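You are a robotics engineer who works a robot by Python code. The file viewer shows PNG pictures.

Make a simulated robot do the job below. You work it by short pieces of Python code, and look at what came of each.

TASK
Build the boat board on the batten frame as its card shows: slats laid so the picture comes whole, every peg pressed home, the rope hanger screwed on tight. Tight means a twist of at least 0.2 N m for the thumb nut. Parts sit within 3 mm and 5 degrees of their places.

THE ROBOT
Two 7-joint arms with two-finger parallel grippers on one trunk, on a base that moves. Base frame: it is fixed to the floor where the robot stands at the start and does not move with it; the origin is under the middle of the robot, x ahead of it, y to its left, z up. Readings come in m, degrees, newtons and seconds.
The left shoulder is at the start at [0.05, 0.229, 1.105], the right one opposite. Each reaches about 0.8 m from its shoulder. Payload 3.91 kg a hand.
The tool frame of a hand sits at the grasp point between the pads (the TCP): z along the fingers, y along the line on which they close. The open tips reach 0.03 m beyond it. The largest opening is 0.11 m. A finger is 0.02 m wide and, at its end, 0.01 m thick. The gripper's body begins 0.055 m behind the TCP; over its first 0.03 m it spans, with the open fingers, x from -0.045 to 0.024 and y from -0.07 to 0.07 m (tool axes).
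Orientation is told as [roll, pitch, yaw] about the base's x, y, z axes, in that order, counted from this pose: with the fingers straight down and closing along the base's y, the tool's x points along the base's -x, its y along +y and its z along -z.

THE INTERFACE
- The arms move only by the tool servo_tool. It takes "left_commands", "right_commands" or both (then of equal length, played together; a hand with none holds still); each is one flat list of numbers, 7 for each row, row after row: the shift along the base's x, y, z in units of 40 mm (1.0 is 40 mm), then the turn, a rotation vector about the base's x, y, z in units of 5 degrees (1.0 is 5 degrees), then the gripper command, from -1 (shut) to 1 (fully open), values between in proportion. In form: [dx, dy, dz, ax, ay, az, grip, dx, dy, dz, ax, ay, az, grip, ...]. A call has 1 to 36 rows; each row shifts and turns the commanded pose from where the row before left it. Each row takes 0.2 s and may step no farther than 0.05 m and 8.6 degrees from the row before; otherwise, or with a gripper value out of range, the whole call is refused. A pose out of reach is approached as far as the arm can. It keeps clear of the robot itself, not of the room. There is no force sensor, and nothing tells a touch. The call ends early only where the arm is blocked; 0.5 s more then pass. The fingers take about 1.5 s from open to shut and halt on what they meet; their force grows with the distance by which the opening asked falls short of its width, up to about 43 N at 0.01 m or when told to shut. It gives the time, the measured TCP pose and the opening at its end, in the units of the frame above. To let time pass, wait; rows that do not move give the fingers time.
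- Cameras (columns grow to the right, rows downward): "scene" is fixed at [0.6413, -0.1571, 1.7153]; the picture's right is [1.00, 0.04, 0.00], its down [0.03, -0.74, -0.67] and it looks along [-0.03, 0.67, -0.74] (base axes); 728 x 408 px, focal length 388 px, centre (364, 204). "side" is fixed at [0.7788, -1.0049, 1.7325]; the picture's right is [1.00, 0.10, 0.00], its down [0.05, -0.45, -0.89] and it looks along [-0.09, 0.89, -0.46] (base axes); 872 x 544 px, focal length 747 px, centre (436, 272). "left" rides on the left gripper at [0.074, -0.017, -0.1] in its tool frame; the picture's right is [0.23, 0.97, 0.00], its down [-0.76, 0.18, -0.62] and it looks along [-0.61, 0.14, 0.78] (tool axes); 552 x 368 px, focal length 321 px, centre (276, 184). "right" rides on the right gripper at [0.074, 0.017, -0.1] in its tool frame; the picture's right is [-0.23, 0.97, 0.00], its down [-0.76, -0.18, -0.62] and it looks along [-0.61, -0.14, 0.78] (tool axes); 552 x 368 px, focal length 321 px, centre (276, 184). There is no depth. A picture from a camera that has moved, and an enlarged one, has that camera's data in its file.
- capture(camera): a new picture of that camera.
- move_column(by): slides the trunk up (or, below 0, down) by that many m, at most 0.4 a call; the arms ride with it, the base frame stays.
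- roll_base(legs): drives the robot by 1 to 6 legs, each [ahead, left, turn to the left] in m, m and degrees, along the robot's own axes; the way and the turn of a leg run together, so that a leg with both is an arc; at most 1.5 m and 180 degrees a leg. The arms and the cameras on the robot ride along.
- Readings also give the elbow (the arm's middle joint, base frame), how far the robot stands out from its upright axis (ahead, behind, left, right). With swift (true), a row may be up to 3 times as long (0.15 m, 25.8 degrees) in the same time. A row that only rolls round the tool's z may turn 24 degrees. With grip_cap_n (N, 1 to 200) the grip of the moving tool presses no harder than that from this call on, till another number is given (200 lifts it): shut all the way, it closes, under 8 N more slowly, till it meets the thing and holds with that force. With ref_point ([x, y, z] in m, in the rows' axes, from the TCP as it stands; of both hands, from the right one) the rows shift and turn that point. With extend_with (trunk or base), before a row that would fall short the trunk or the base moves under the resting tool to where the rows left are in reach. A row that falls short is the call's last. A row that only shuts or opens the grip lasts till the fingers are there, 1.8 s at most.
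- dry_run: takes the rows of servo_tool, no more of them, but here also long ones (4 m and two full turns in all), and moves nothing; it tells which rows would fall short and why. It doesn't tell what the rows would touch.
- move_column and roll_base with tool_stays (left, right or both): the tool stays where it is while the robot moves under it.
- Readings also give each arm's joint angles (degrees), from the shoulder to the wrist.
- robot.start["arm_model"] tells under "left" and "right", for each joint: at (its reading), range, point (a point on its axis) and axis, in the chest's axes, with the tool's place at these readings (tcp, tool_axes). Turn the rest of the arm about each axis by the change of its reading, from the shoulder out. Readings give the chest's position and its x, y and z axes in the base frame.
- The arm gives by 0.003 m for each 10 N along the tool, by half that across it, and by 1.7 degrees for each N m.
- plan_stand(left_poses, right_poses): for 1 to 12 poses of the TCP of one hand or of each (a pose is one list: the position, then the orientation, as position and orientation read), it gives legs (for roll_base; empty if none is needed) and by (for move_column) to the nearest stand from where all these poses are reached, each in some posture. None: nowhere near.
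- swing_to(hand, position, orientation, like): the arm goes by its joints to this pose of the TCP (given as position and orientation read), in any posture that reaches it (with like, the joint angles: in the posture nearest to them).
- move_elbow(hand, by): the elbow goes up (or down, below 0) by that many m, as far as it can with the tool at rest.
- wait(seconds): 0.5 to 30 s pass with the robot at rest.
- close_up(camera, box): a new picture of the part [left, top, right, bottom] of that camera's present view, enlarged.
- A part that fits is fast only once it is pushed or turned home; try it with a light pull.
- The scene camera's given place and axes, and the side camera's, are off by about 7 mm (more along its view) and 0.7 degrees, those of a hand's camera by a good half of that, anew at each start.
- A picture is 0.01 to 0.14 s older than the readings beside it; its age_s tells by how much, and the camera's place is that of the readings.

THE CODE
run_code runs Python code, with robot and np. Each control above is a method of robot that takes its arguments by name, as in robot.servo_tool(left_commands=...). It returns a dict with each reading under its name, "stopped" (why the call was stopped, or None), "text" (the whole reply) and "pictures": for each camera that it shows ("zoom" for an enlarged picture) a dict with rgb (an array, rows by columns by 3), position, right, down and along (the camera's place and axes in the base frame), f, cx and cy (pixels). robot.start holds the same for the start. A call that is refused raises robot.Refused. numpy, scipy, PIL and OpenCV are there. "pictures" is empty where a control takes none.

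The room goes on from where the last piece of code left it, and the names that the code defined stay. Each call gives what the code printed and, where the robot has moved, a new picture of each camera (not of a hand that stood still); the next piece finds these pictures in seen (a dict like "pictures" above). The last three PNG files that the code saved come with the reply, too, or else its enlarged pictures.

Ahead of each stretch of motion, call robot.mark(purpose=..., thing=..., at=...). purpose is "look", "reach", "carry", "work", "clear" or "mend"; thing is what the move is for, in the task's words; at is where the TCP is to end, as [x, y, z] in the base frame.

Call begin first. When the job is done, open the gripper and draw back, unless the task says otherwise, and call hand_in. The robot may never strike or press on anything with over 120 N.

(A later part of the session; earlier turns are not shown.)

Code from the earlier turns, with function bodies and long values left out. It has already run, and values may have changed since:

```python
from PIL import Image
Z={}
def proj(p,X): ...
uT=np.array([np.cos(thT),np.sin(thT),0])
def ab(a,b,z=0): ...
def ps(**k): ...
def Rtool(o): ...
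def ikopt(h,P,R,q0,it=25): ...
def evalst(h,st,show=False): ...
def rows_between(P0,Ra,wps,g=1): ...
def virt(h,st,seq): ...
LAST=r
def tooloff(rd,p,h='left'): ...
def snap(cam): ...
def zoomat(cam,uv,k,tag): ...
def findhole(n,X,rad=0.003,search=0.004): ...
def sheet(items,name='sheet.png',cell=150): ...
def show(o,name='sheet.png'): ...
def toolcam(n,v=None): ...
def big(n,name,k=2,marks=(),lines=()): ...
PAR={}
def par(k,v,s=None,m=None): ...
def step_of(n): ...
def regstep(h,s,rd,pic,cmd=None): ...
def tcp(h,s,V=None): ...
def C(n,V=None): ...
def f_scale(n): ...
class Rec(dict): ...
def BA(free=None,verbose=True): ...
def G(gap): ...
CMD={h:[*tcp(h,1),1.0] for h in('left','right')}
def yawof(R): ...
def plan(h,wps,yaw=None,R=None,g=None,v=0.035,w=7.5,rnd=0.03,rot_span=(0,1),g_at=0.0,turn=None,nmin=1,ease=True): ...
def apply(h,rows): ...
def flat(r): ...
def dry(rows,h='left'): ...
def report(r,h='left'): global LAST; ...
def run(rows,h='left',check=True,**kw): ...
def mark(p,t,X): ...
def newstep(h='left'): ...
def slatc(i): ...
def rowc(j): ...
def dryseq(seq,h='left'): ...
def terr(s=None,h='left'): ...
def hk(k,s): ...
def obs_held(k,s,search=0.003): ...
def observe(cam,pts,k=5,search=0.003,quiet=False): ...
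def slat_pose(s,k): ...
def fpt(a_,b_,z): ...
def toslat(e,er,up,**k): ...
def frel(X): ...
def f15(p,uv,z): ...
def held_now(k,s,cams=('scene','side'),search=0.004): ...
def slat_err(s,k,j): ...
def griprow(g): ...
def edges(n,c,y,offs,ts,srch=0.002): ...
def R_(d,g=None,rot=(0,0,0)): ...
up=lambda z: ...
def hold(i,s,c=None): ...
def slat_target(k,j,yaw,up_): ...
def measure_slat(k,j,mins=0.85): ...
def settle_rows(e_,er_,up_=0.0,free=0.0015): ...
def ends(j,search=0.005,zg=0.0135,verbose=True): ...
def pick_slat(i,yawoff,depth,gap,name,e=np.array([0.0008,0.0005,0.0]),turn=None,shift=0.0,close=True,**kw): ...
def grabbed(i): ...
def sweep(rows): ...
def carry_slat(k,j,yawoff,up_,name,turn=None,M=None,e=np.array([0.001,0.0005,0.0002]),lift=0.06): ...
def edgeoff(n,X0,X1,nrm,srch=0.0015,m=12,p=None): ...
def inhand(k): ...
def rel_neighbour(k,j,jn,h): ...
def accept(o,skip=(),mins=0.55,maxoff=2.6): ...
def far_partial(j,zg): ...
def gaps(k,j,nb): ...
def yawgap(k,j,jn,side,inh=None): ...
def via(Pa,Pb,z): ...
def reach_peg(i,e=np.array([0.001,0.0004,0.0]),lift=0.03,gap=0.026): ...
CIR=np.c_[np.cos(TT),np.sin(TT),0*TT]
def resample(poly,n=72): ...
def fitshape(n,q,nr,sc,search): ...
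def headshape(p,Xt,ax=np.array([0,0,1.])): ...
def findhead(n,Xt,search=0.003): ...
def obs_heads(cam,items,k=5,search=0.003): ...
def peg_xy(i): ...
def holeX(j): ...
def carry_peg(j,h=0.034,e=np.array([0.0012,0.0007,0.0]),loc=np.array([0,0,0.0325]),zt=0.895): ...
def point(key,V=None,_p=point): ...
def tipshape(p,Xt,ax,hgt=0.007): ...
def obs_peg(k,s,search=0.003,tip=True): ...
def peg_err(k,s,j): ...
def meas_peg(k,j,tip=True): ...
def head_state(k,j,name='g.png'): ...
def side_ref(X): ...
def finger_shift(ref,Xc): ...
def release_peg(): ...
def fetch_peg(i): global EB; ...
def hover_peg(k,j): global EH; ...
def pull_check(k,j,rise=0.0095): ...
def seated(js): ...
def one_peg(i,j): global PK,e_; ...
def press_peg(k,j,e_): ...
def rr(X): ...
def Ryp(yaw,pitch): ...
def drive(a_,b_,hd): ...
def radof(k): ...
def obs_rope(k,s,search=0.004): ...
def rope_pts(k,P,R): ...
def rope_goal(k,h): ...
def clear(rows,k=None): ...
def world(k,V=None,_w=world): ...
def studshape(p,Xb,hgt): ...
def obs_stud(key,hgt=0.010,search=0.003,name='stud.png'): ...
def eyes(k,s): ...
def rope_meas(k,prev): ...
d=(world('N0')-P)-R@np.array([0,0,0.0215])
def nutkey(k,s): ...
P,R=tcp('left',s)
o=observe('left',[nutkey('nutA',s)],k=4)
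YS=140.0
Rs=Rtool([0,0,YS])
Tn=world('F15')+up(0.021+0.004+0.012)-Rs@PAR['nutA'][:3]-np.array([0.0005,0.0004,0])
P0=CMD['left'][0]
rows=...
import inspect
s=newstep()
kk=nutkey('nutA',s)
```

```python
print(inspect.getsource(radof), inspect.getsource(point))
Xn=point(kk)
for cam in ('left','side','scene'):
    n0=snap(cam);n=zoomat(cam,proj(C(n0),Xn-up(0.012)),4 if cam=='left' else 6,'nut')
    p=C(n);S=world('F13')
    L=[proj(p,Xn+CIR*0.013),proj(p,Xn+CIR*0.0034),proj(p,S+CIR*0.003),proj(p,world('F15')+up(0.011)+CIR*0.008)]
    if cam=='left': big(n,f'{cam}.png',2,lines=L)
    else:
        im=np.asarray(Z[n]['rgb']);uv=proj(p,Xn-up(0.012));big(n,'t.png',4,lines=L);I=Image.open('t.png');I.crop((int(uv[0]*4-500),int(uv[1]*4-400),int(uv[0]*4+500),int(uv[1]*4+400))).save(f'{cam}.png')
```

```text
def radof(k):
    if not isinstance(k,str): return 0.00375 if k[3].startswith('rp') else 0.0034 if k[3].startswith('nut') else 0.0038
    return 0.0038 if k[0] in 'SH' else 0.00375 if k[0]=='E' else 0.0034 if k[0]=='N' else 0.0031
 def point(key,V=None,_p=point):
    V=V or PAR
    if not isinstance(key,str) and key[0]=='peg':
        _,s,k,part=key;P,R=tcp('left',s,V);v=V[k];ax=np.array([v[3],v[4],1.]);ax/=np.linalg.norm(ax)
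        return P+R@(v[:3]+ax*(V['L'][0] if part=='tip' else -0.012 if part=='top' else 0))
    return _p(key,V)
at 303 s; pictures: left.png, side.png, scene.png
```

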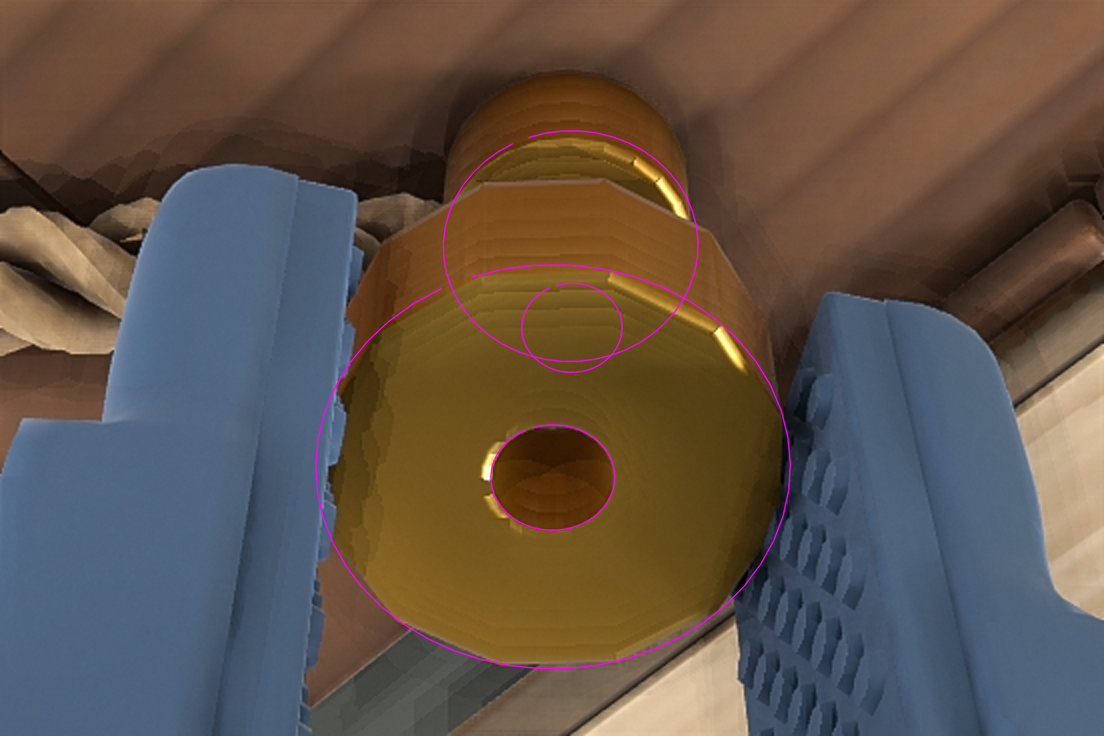

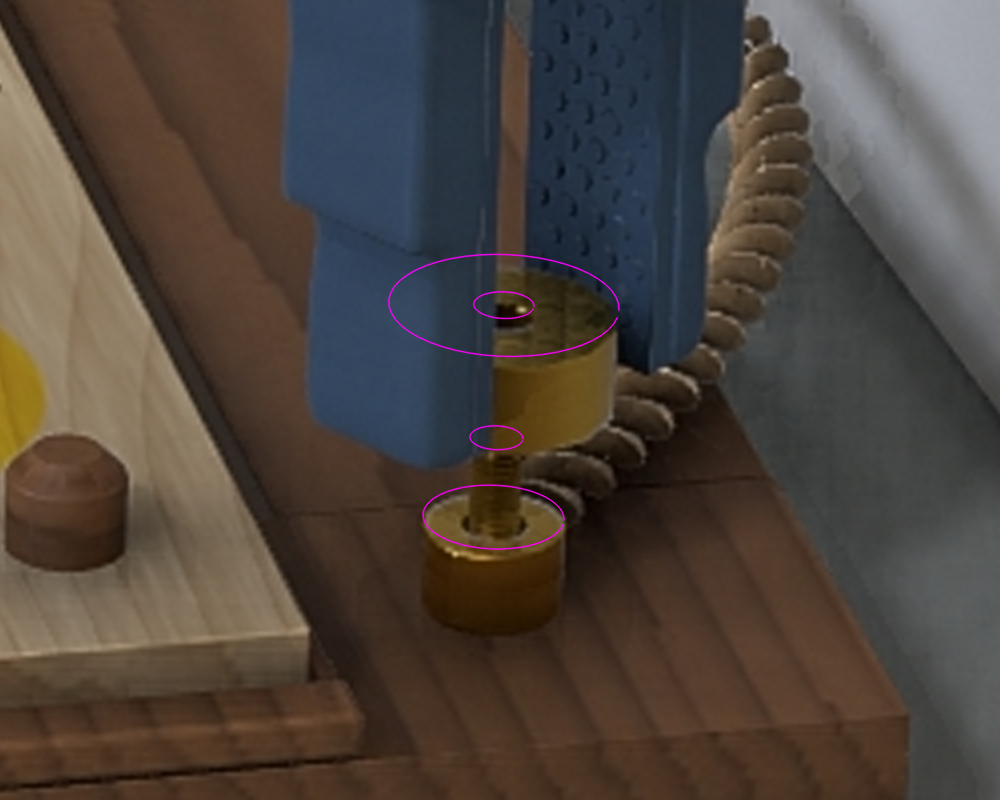

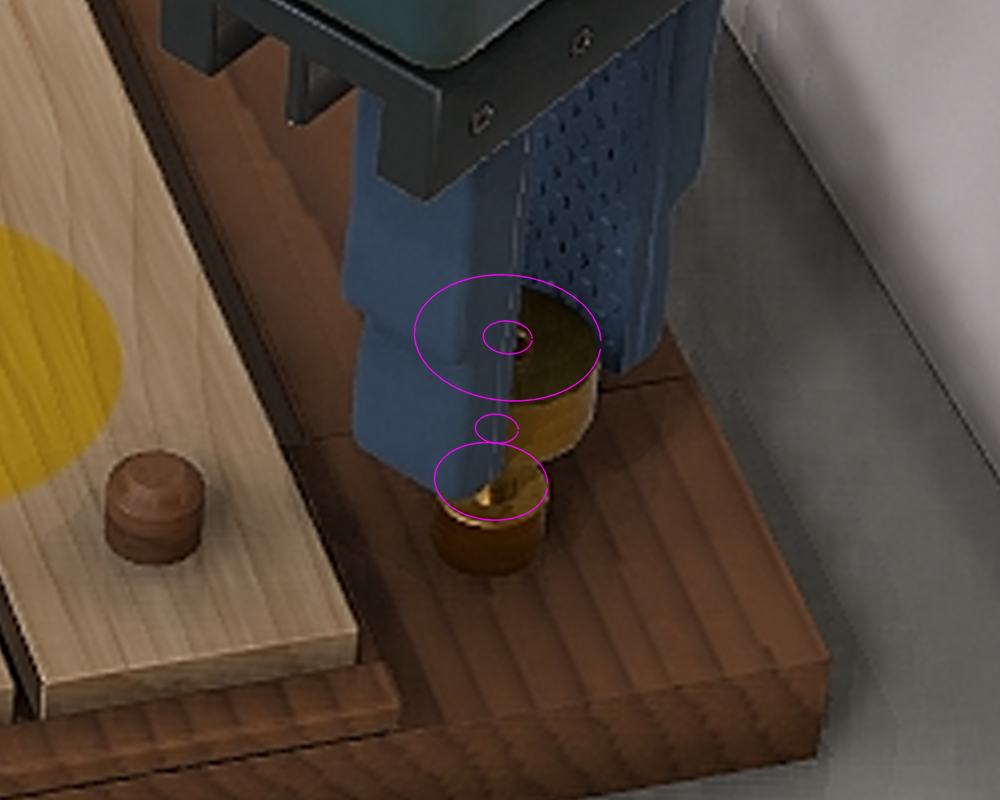

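```python
print([k for k in PAR if k.startswith('HD')])
items=[(k,world(k)) for k in PAR if k.startswith('HD')]
o=obs_heads('left',items);print([(x[1],round(x[3],2),np.round(x[4],2)) for x in o])
o2=observe('left',[kk],4,0.002)
# eye base arc in hand picture
def arcfit(cam,X,rad,keep,search=0.002,k=None,name=None,tag='arc'):
    n=zoomat(cam,proj(C(snap(cam)),X),k or (4 if cam=='left' else 6),tag);p=C(n);sc=p['f']/((X-p['position'])@p['along'])
    t=np.linspace(0,2*np.pi,120,endpoint=False);c3=np.c_[np.cos(t),np.sin(t),0*t];q=proj(p,X+rad*c3);nr=proj(p,X+rad*1.01*c3)-q
    tg=np.roll(q,-1,0)-np.roll(q,1,0);n2=np.c_[tg[:,1],-tg[:,0]];n2/=np.linalg.norm(n2,axis=1)[:,None];n2*=np.sign((n2*nr).sum(1))[:,None]
    m=keep(n2);c,v=fitshape(n,q[m],n2[m],sc,search)
    if name: big(n,name,1.5 if cam=='left' else 2,(q[m]+c)[::3])
    print(cam,tag,'score %.2f'%v,'off mm',(c/sc*1000).round(2));return [(n,None,proj(p,X)+c,v,c/sc*1000,sc)]
e=arcfit('left',world('F15'),0.008,lambda n:n[:,1]<-0.05,name='a.png',tag='eyeb')
e2=arcfit('side',world('F15'),0.008,lambda n:n[:,1]>0.05,name='b.png',tag='eyeb')
e3=arcfit('scene',world('F15'),0.008,lambda n:n[:,1]>0.05,name='c.png',tag='eyeb')
```

```text
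[]
[]
left nutA+ [280. 150.] score 1.16 off mm [-0.   0.1]
left eyeb score 0.76 off mm [-0.23  1.04]
side eyeb score 0.90 off mm [ 0.08 -0.14]
scene eyeb score 0.93 off mm [0.23 0.05]
at 303 s; pictures: a.png, b.png, c.png
```

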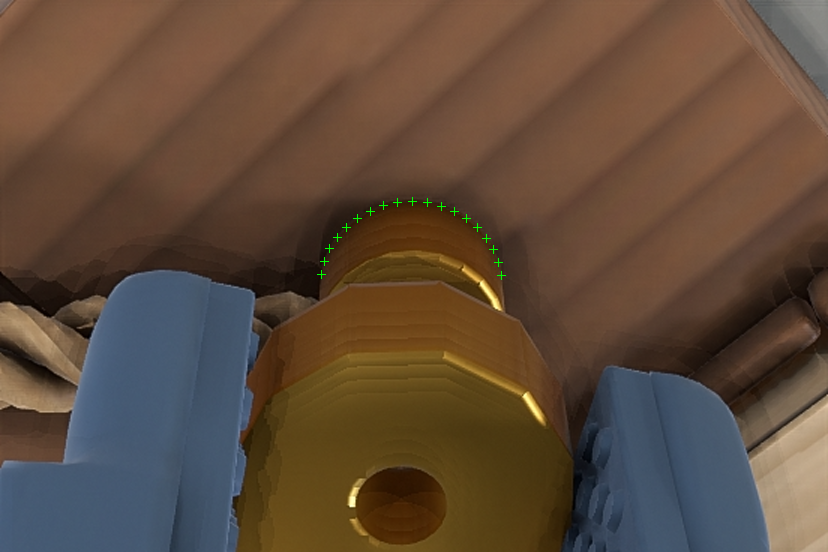

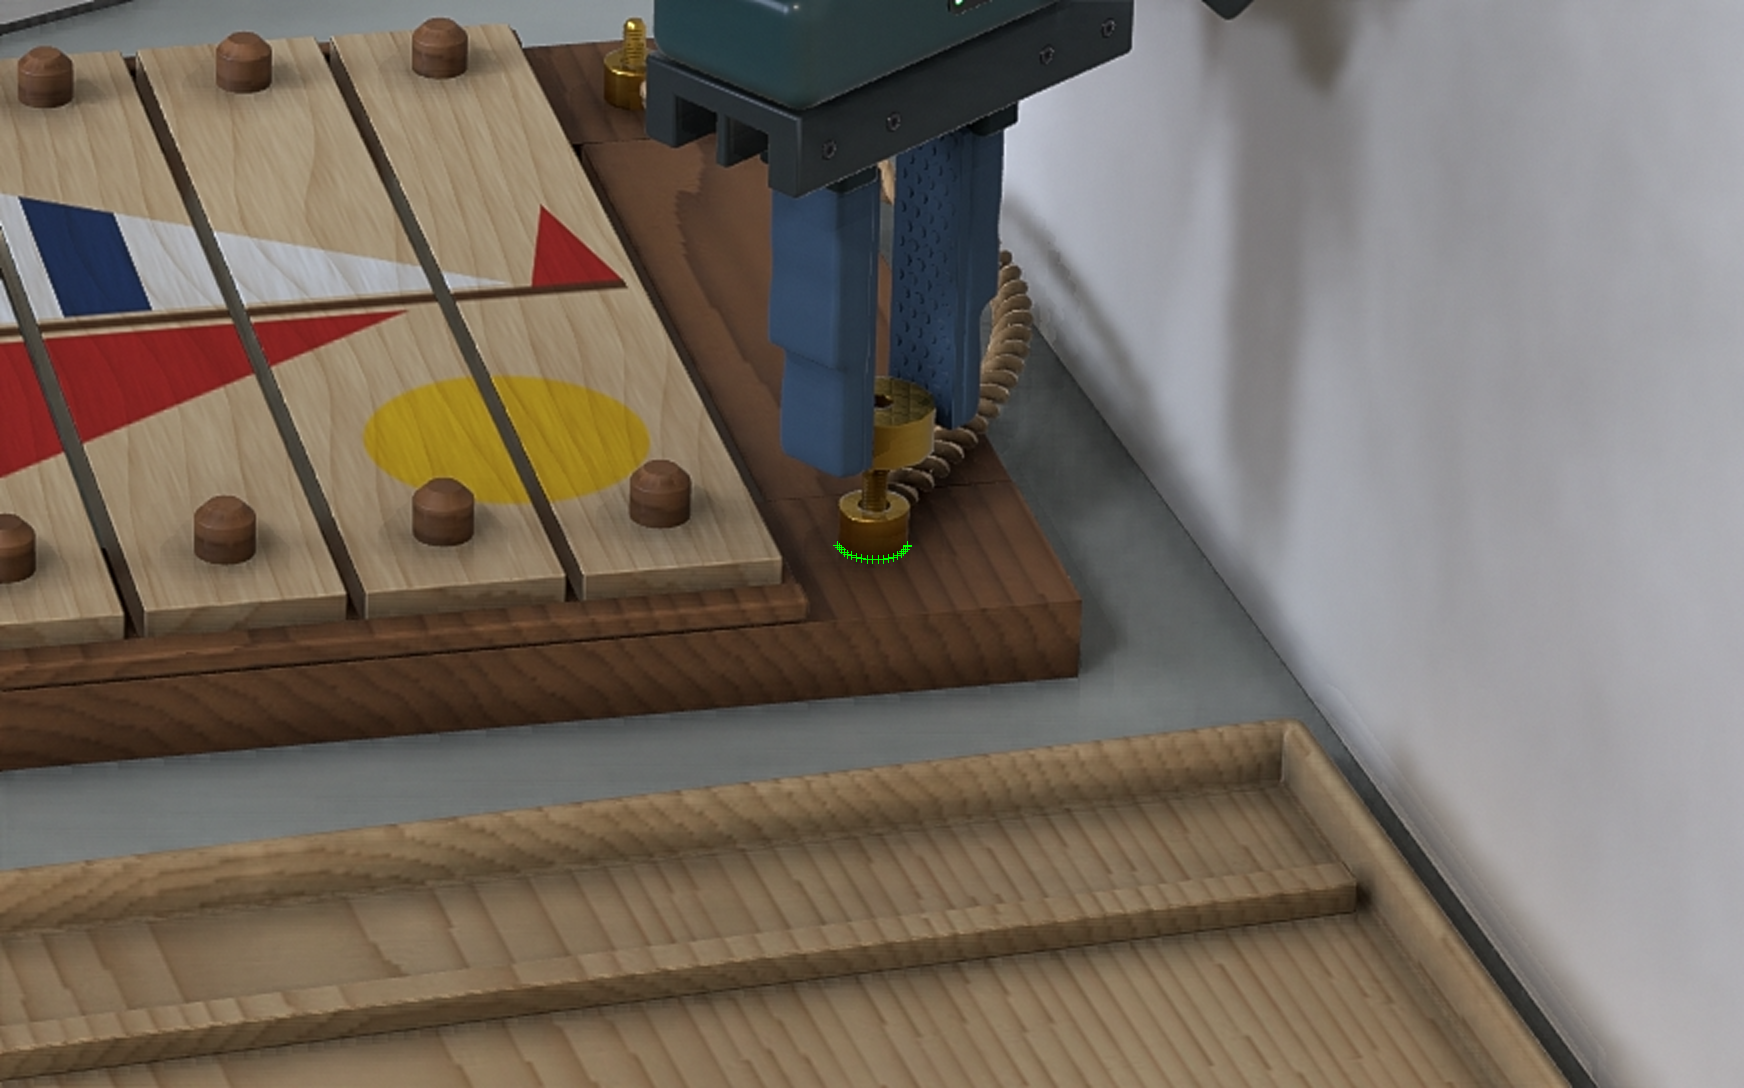

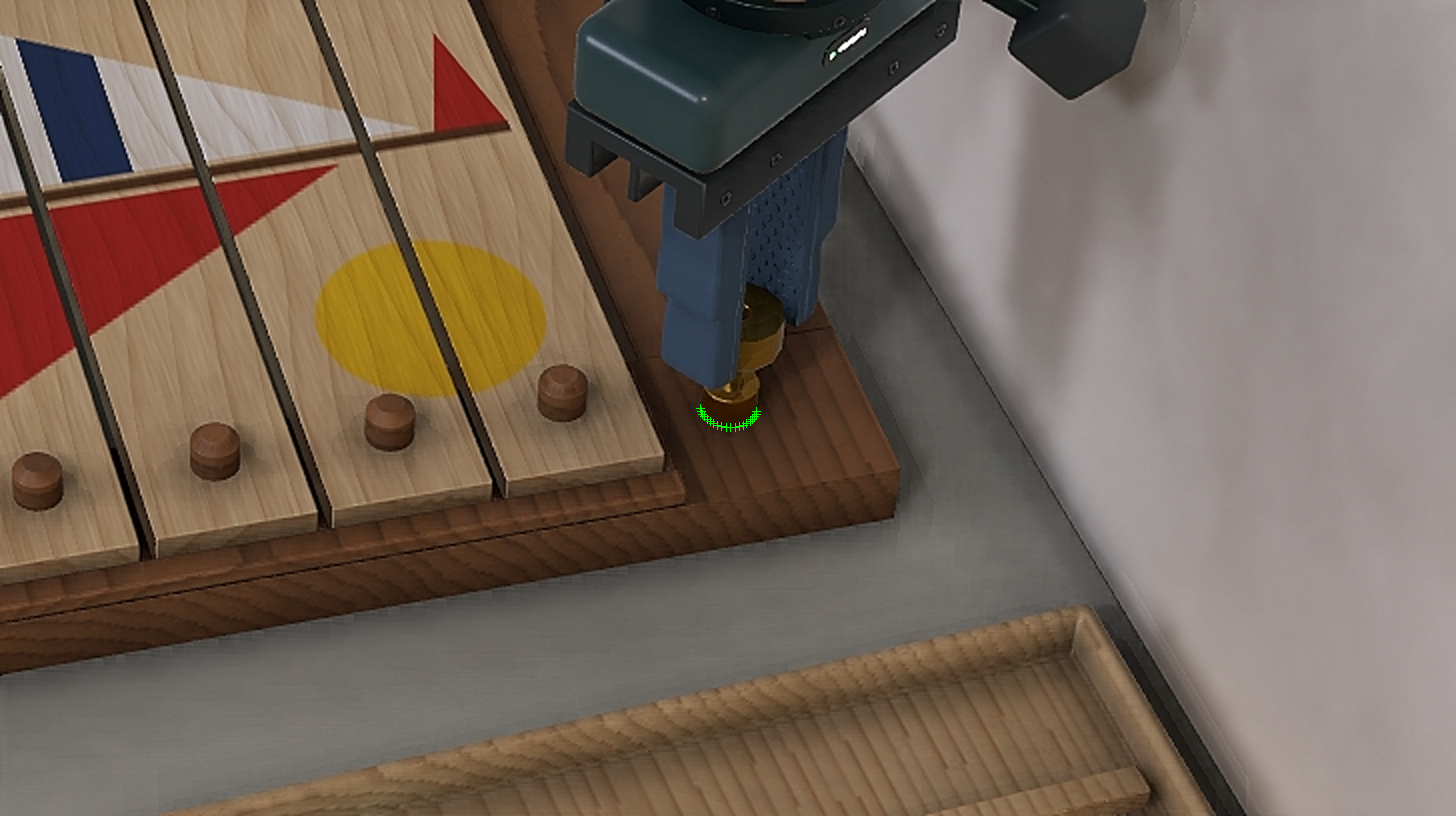

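```python
Xn=point(kk)
a1=arcfit('side',Xn,0.0128,lambda n:(n[:,1]>-0.2)&(n[:,0]>0.03),tag='nutr',k=12,name='a.png')
a2=arcfit('scene',Xn,0.0128,lambda n:(n[:,1]>-0.3)&(n[:,0]>0.2),tag='nutr',k=12,name='b.png')
o3=observe('side',[kk],12,0.002)
wk=lambda o,k:[(x[0],k)+tuple(x[2:]) for x in o]
accept(wk(e,'F15'));accept(o2);accept(wk(a1,kk));accept(wk(a2,kk));accept(o3)
BA(free=[f'tp_left{s}'],verbose=0);print(terr(s),point(kk),(point(kk)-world('F13'))*1000,(point(kk)-world('F15'))*1000)
```

```text
side nutr score 0.83 off mm [-0.03  1.31]
scene nutr score 0.85 off mm [-0.06  1.15]
side nutA+ [480. 260.] score 0.63 off mm [-0.1  1.3]
worst [(2.4, 'l106_eyeb'), (1.2, 'sd106_nutA+'), (1.0, 'l106_nutA+'), (0.4, 'sc106_nutr')]
(array([ 0.0007,  0.0011, -0.001 ]), array([ 0.27  , -0.2269,  0.1654])) [0.7304 0.8139 0.835 ] [ 0.3248  0.8445 14.9087] [ 0.3248  0.8445 35.9873]
at 303 s; pictures: a.png, b.png
```

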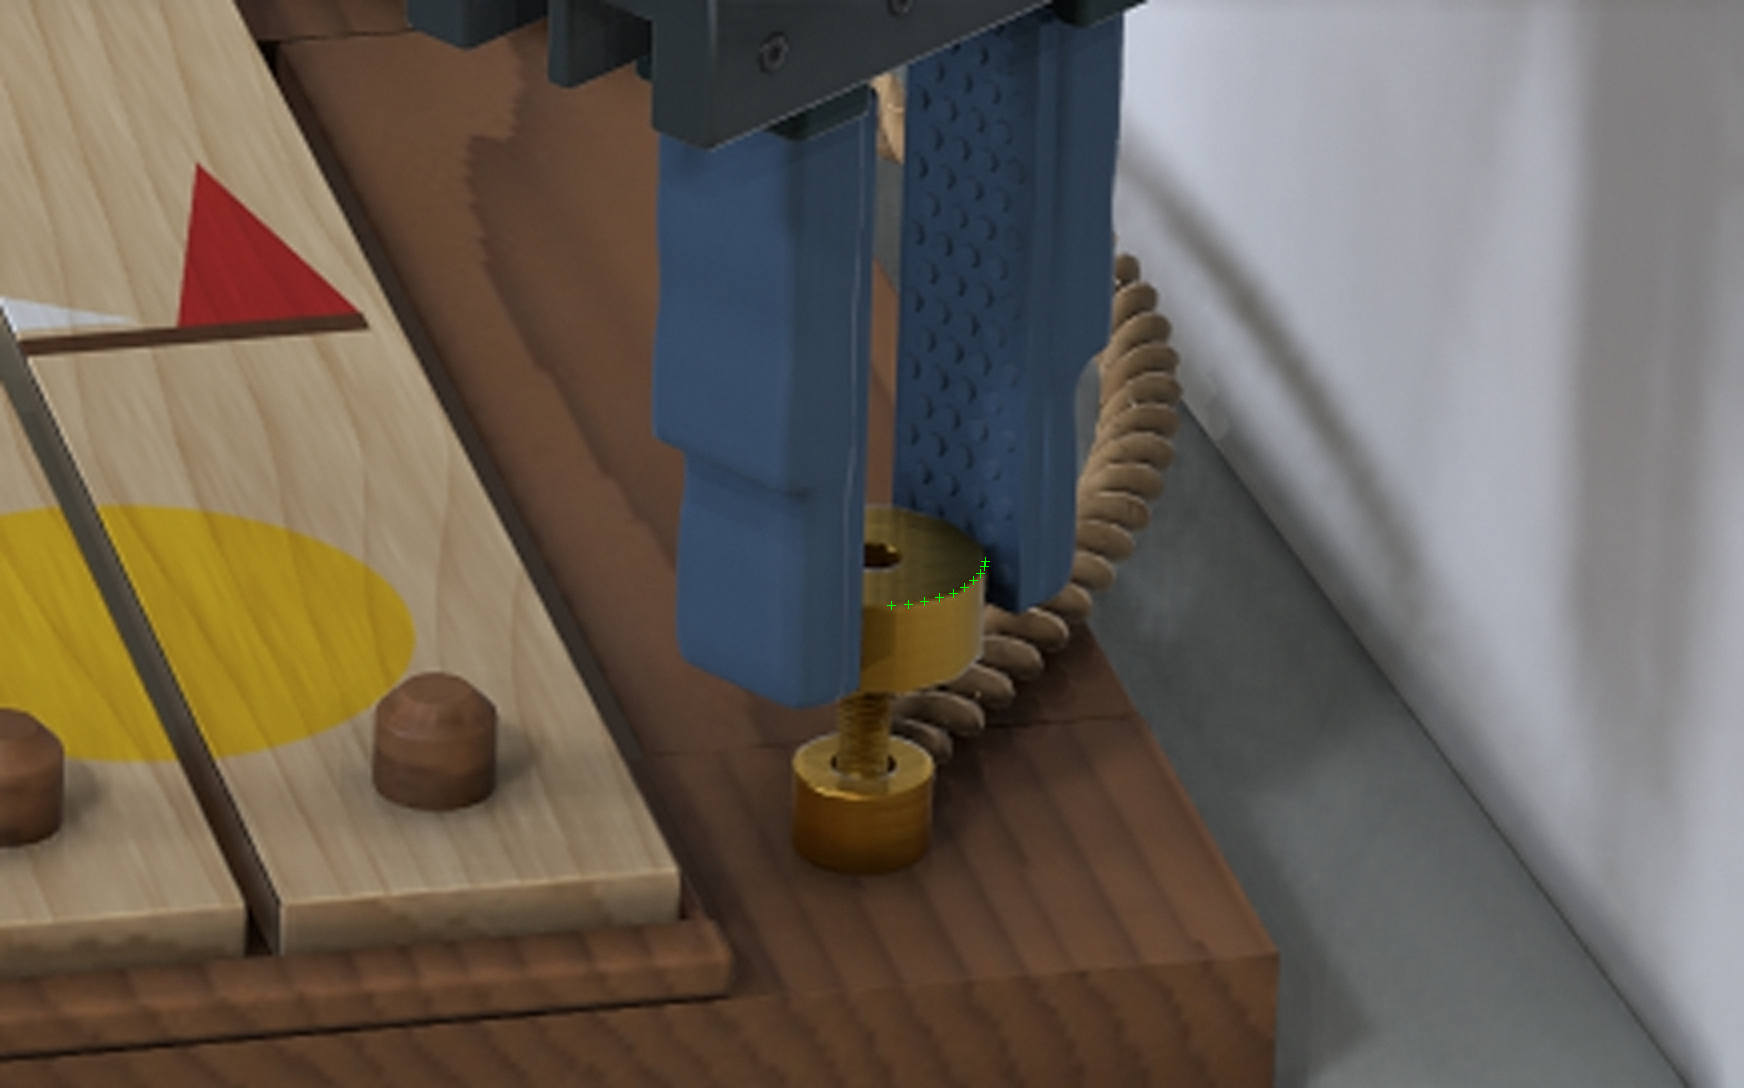

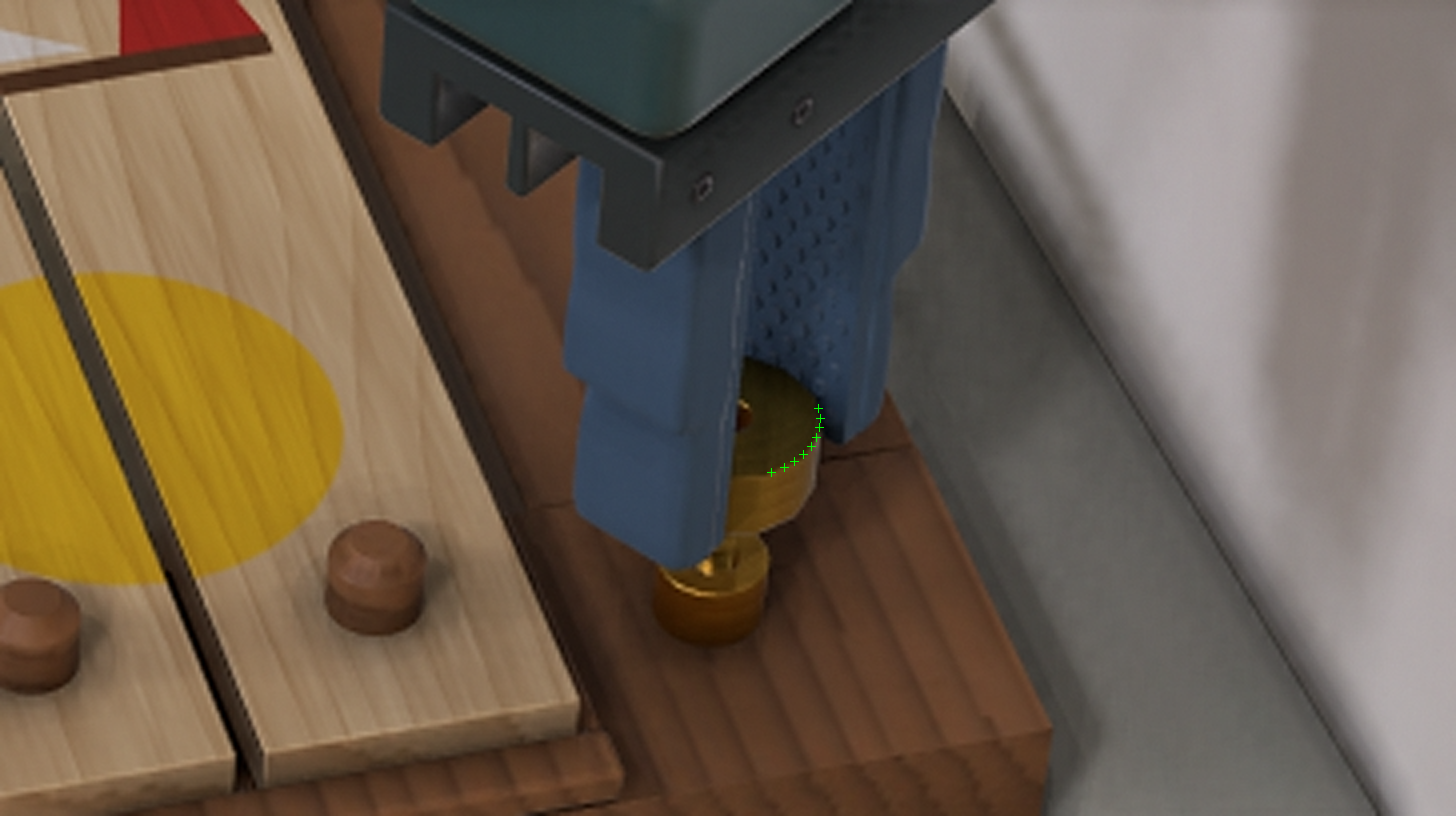

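```python
ST=world('F13')
d=ST-point(kk);d[2]=0
rows=np.array([R_(d*0.8+up(-0.001)),R_(up(-0.002)),R_(up(-0.0015)),R_(up(-0.0015))])
mark('carry','thumb nut',CMD['left'][0]+rows[:,:3].sum(0)*0.04)
run(rows)
s=newstep();kk=nutkey('nutA',s)
def nutloc(kk,s,show=True):
    Xn=point(kk)
    a1=arcfit('side',Xn,0.0128,lambda n:(n[:,1]>-0.2)&(n[:,0]>0.03),tag='nutr',k=12,name='a.png' if show else None,search=0.003)
    a2=arcfit('scene',Xn,0.0128,lambda n:(n[:,1]>-0.3)&(n[:,0]>0.2),tag='nutr',k=12,search=0.003)
    o2=observe('left',[kk],4,0.002)
    return a1,a2,o2
a1,a2,o2=nutloc(kk,s);print(terr(s),point(kk))
```

```text
t 303.7 stopped None pos [0.7283, 0.8119, 0.8523] err mm [-1.2  0.1  0.8] ori [-0.4, 0.0, 140.1] cmd [  0.   0. 140.] gap 0.0247 q [79.5, 120.1, -99.2, 84.9, 96.8, -72.2, 153.4] chest z 1.108
side nutr score 0.79 off mm [0.42 0.28]
scene nutr score 0.79 off mm [0.42 0.11]
left nutA+ [280. 150.] score 1.20 off mm [-0.   0.1]
(array([0.0001, 0.0004, 0.0005]), array([ 0.3298, -0.2535,  0.0994])) [0.7295 0.8126 0.8305]
at 304 s; pictures: scene, left, side, a.png
```

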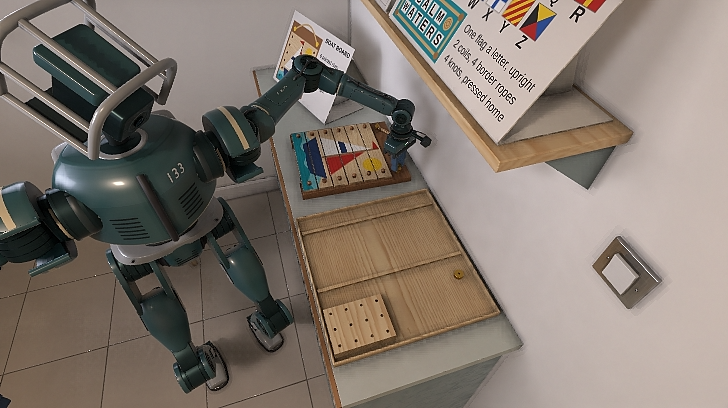

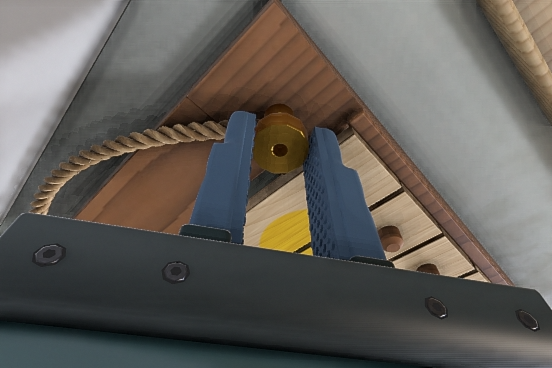

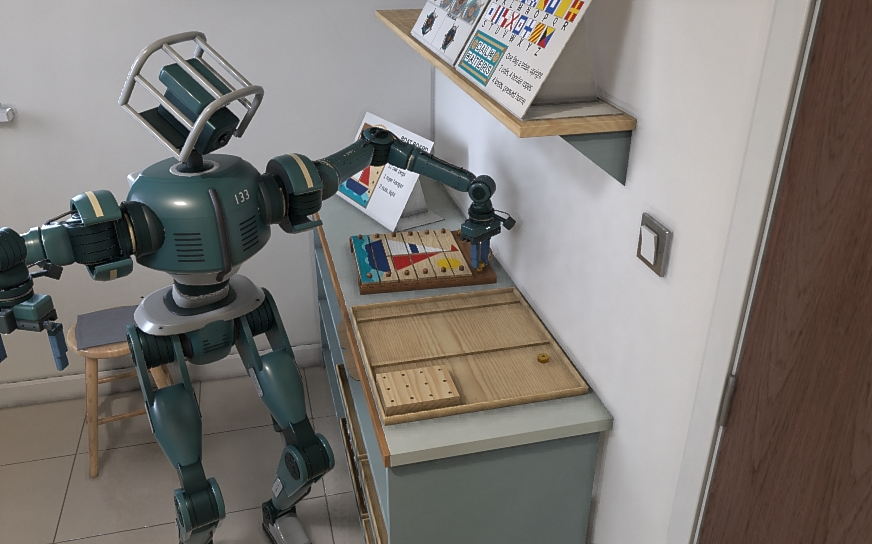

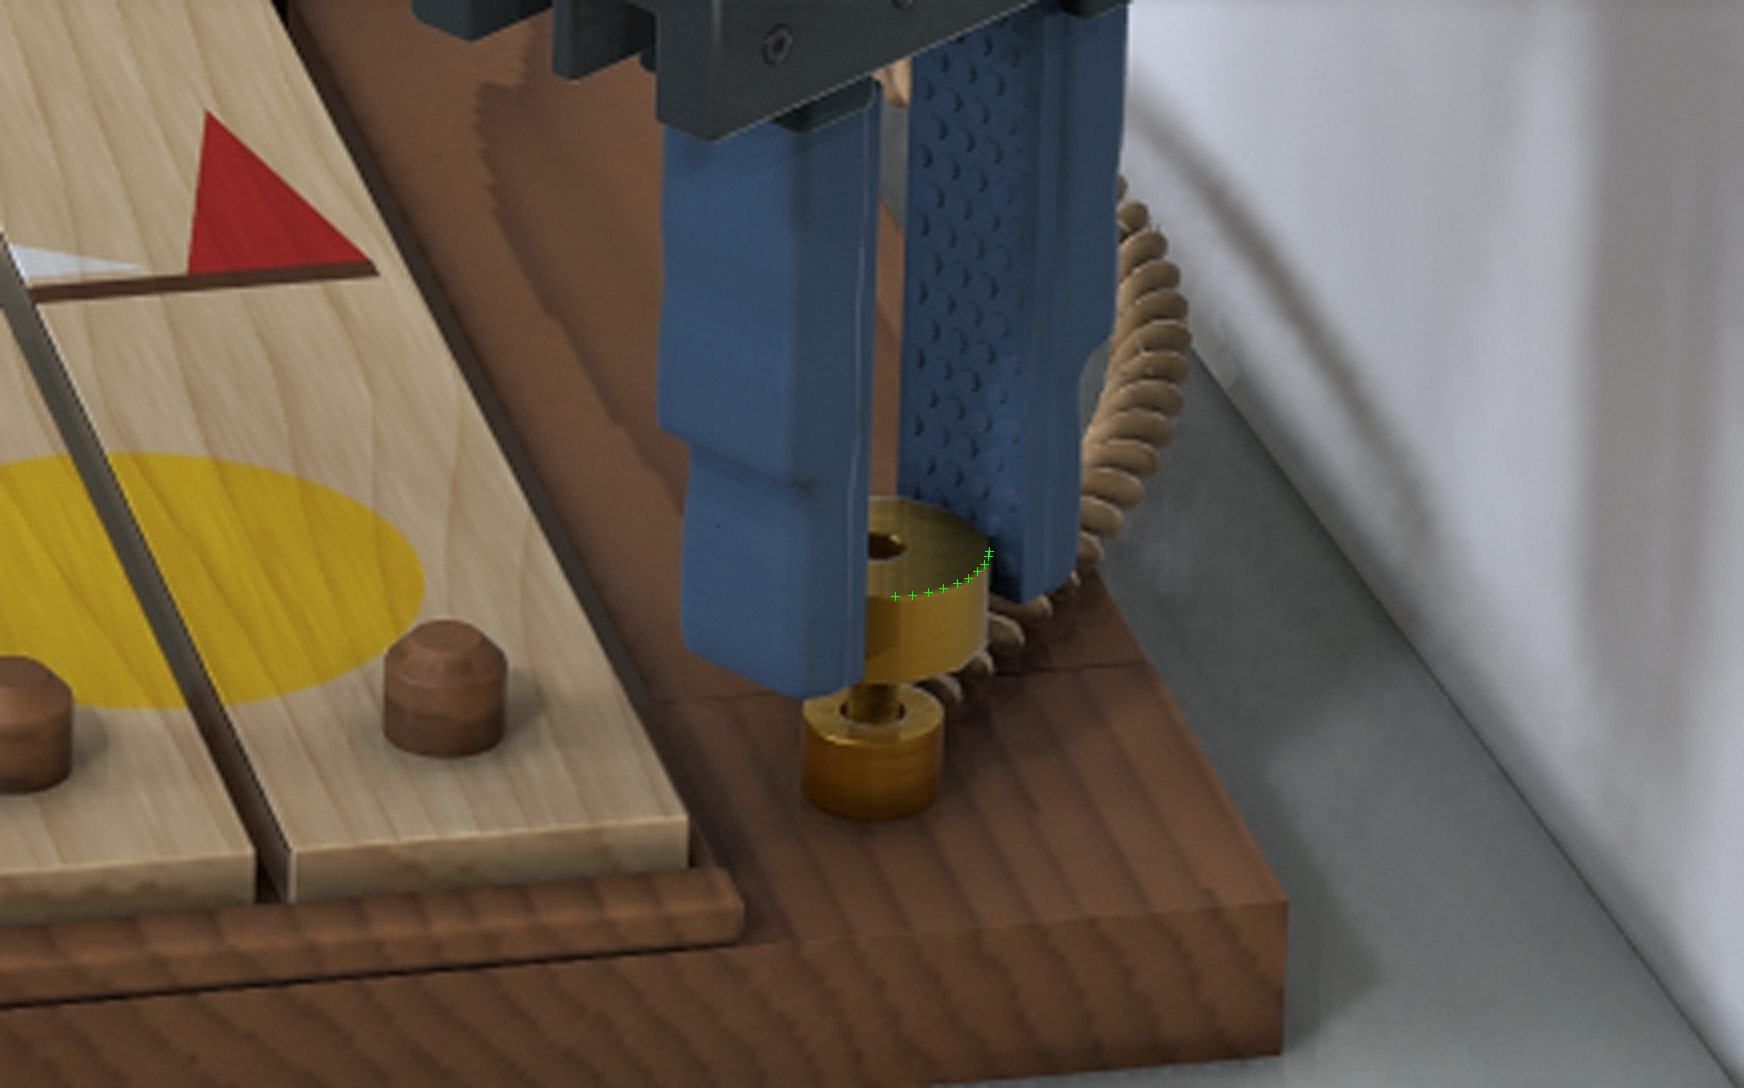

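```python
e=arcfit('left',world('F15'),0.008,lambda n:n[:,1]<-0.3,name='a.png',tag='eyeb')
accept(wk(e,'F15'));accept(o2);accept(wk(a1,kk));accept(wk(a2,kk))
BA(free=[f'tp_left{s}'],verbose=0);print(terr(s),point(kk),(point(kk)-world('F15'))*1000)
Xn=point(kk)
# nut's lower rim and the eye's top rim in the side picture
b1=arcfit('side',Xn-up(0.012),0.0128,lambda n:(n[:,1]>0.2)&(n[:,0]>0.03),tag='nutb',k=12,search=0.002)
b2=arcfit('side',world('F15')+up(0.010),0.008,lambda n:(n[:,1]>0.2),tag='eyet',k=12,search=0.002,name='b.png')
```

```text
left eyeb score 0.75 off mm [0.32 0.77]
worst [(2.0, 'l107_eyeb'), (1.0, 'l107_nutA+'), (0.9, 'sc107_nutr'), (0.8, 'sd107_nutr')]
(array([0.0006, 0.0005, 0.0001]), array([ 0.3208, -0.278 ,  0.0991])) [0.73   0.8127 0.8302] [-0.0239 -0.4342 31.1158]
side nutb score 0.86 off mm [ 0.27 -0.93]
side eyet score 0.76 off mm [-0.27  0.57]
at 304 s; pictures: a.png, b.png
```

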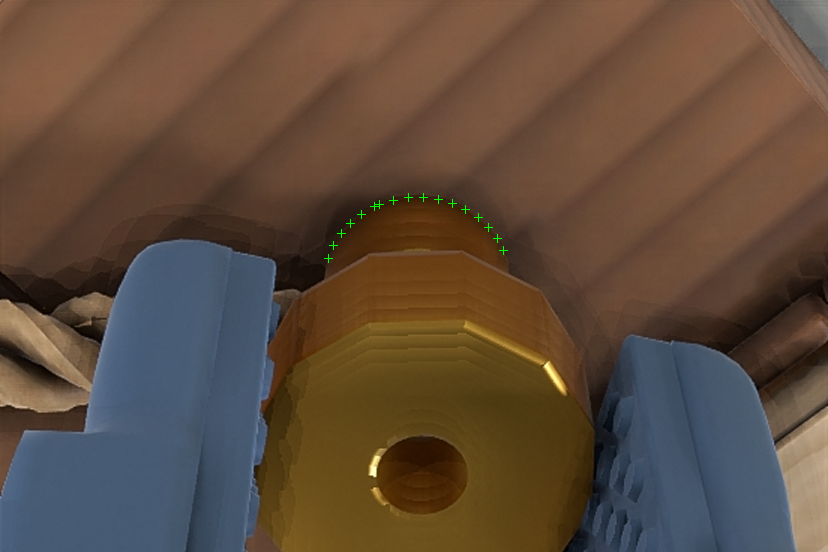

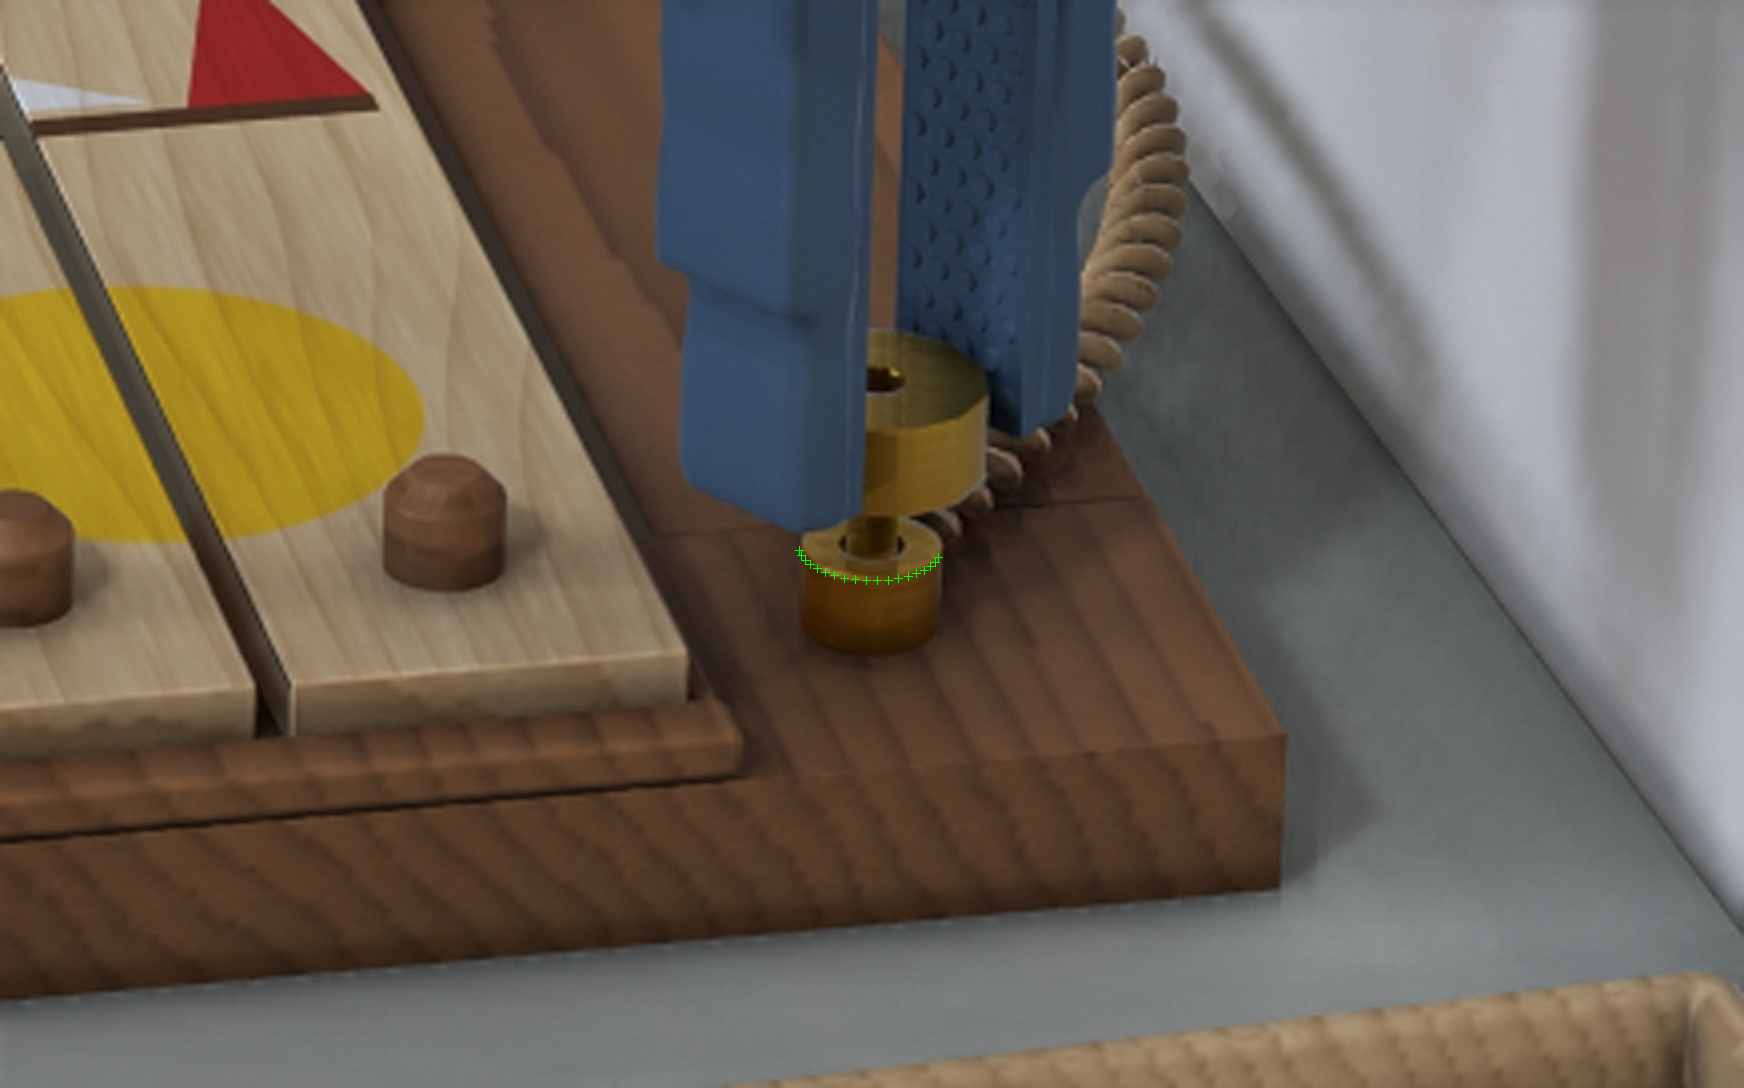

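```python
mark('work','thumb nut',CMD['left'][0]+up(-0.0025))
run(np.array([R_(up(-0.00125))]*2))
s=newstep();kk=nutkey('nutA',s)
a1,a2,o2=nutloc(kk,s)
e=arcfit('left',world('F15'),0.008,lambda n:n[:,1]<-0.5,tag='eyeb')
accept(wk(e,'F15'));accept(o2);accept(wk(a1,kk));accept(wk(a2,kk))
BA(free=[f'tp_left{s}'],verbose=0);print(terr(s),point(kk),(point(kk)-world('F15'))*1000)
```

```text
t 304.2 stopped None pos [0.7297, 0.813, 0.8487] err mm [ 0.2  1.2 -0.3] ori [-0.2, -0.1, 140.1] cmd [  0.   0. 140.] gap 0.0247 q [79.6, 120.0, -99.8, 84.8, 96.9, -71.7, 153.3] chest z 1.108
side nutr score 0.79 off mm [-0.05  0.1 ]
scene nutr score 0.76 off mm [-0.02 -0.11]
left nutA+ [280. 150.] score 1.21 off mm [-0.   0.1]
left eyeb score 0.84 off mm [-0.04  0.41]
worst [(2.7, 'l108_eyeb'), (1.6, 'sc108_nutr'), (0.9, 'sd108_nutr'), (0.7, 'l108_nutA+')]
(array([ 0.0004,  0.0007, -0.0003]), array([ 0.2437, -0.1667,  0.134 ])) [0.7298 0.8128 0.8273] [-0.2774 -0.2533 28.2278]
at 304 s; pictures: scene, left, side, a.png
```

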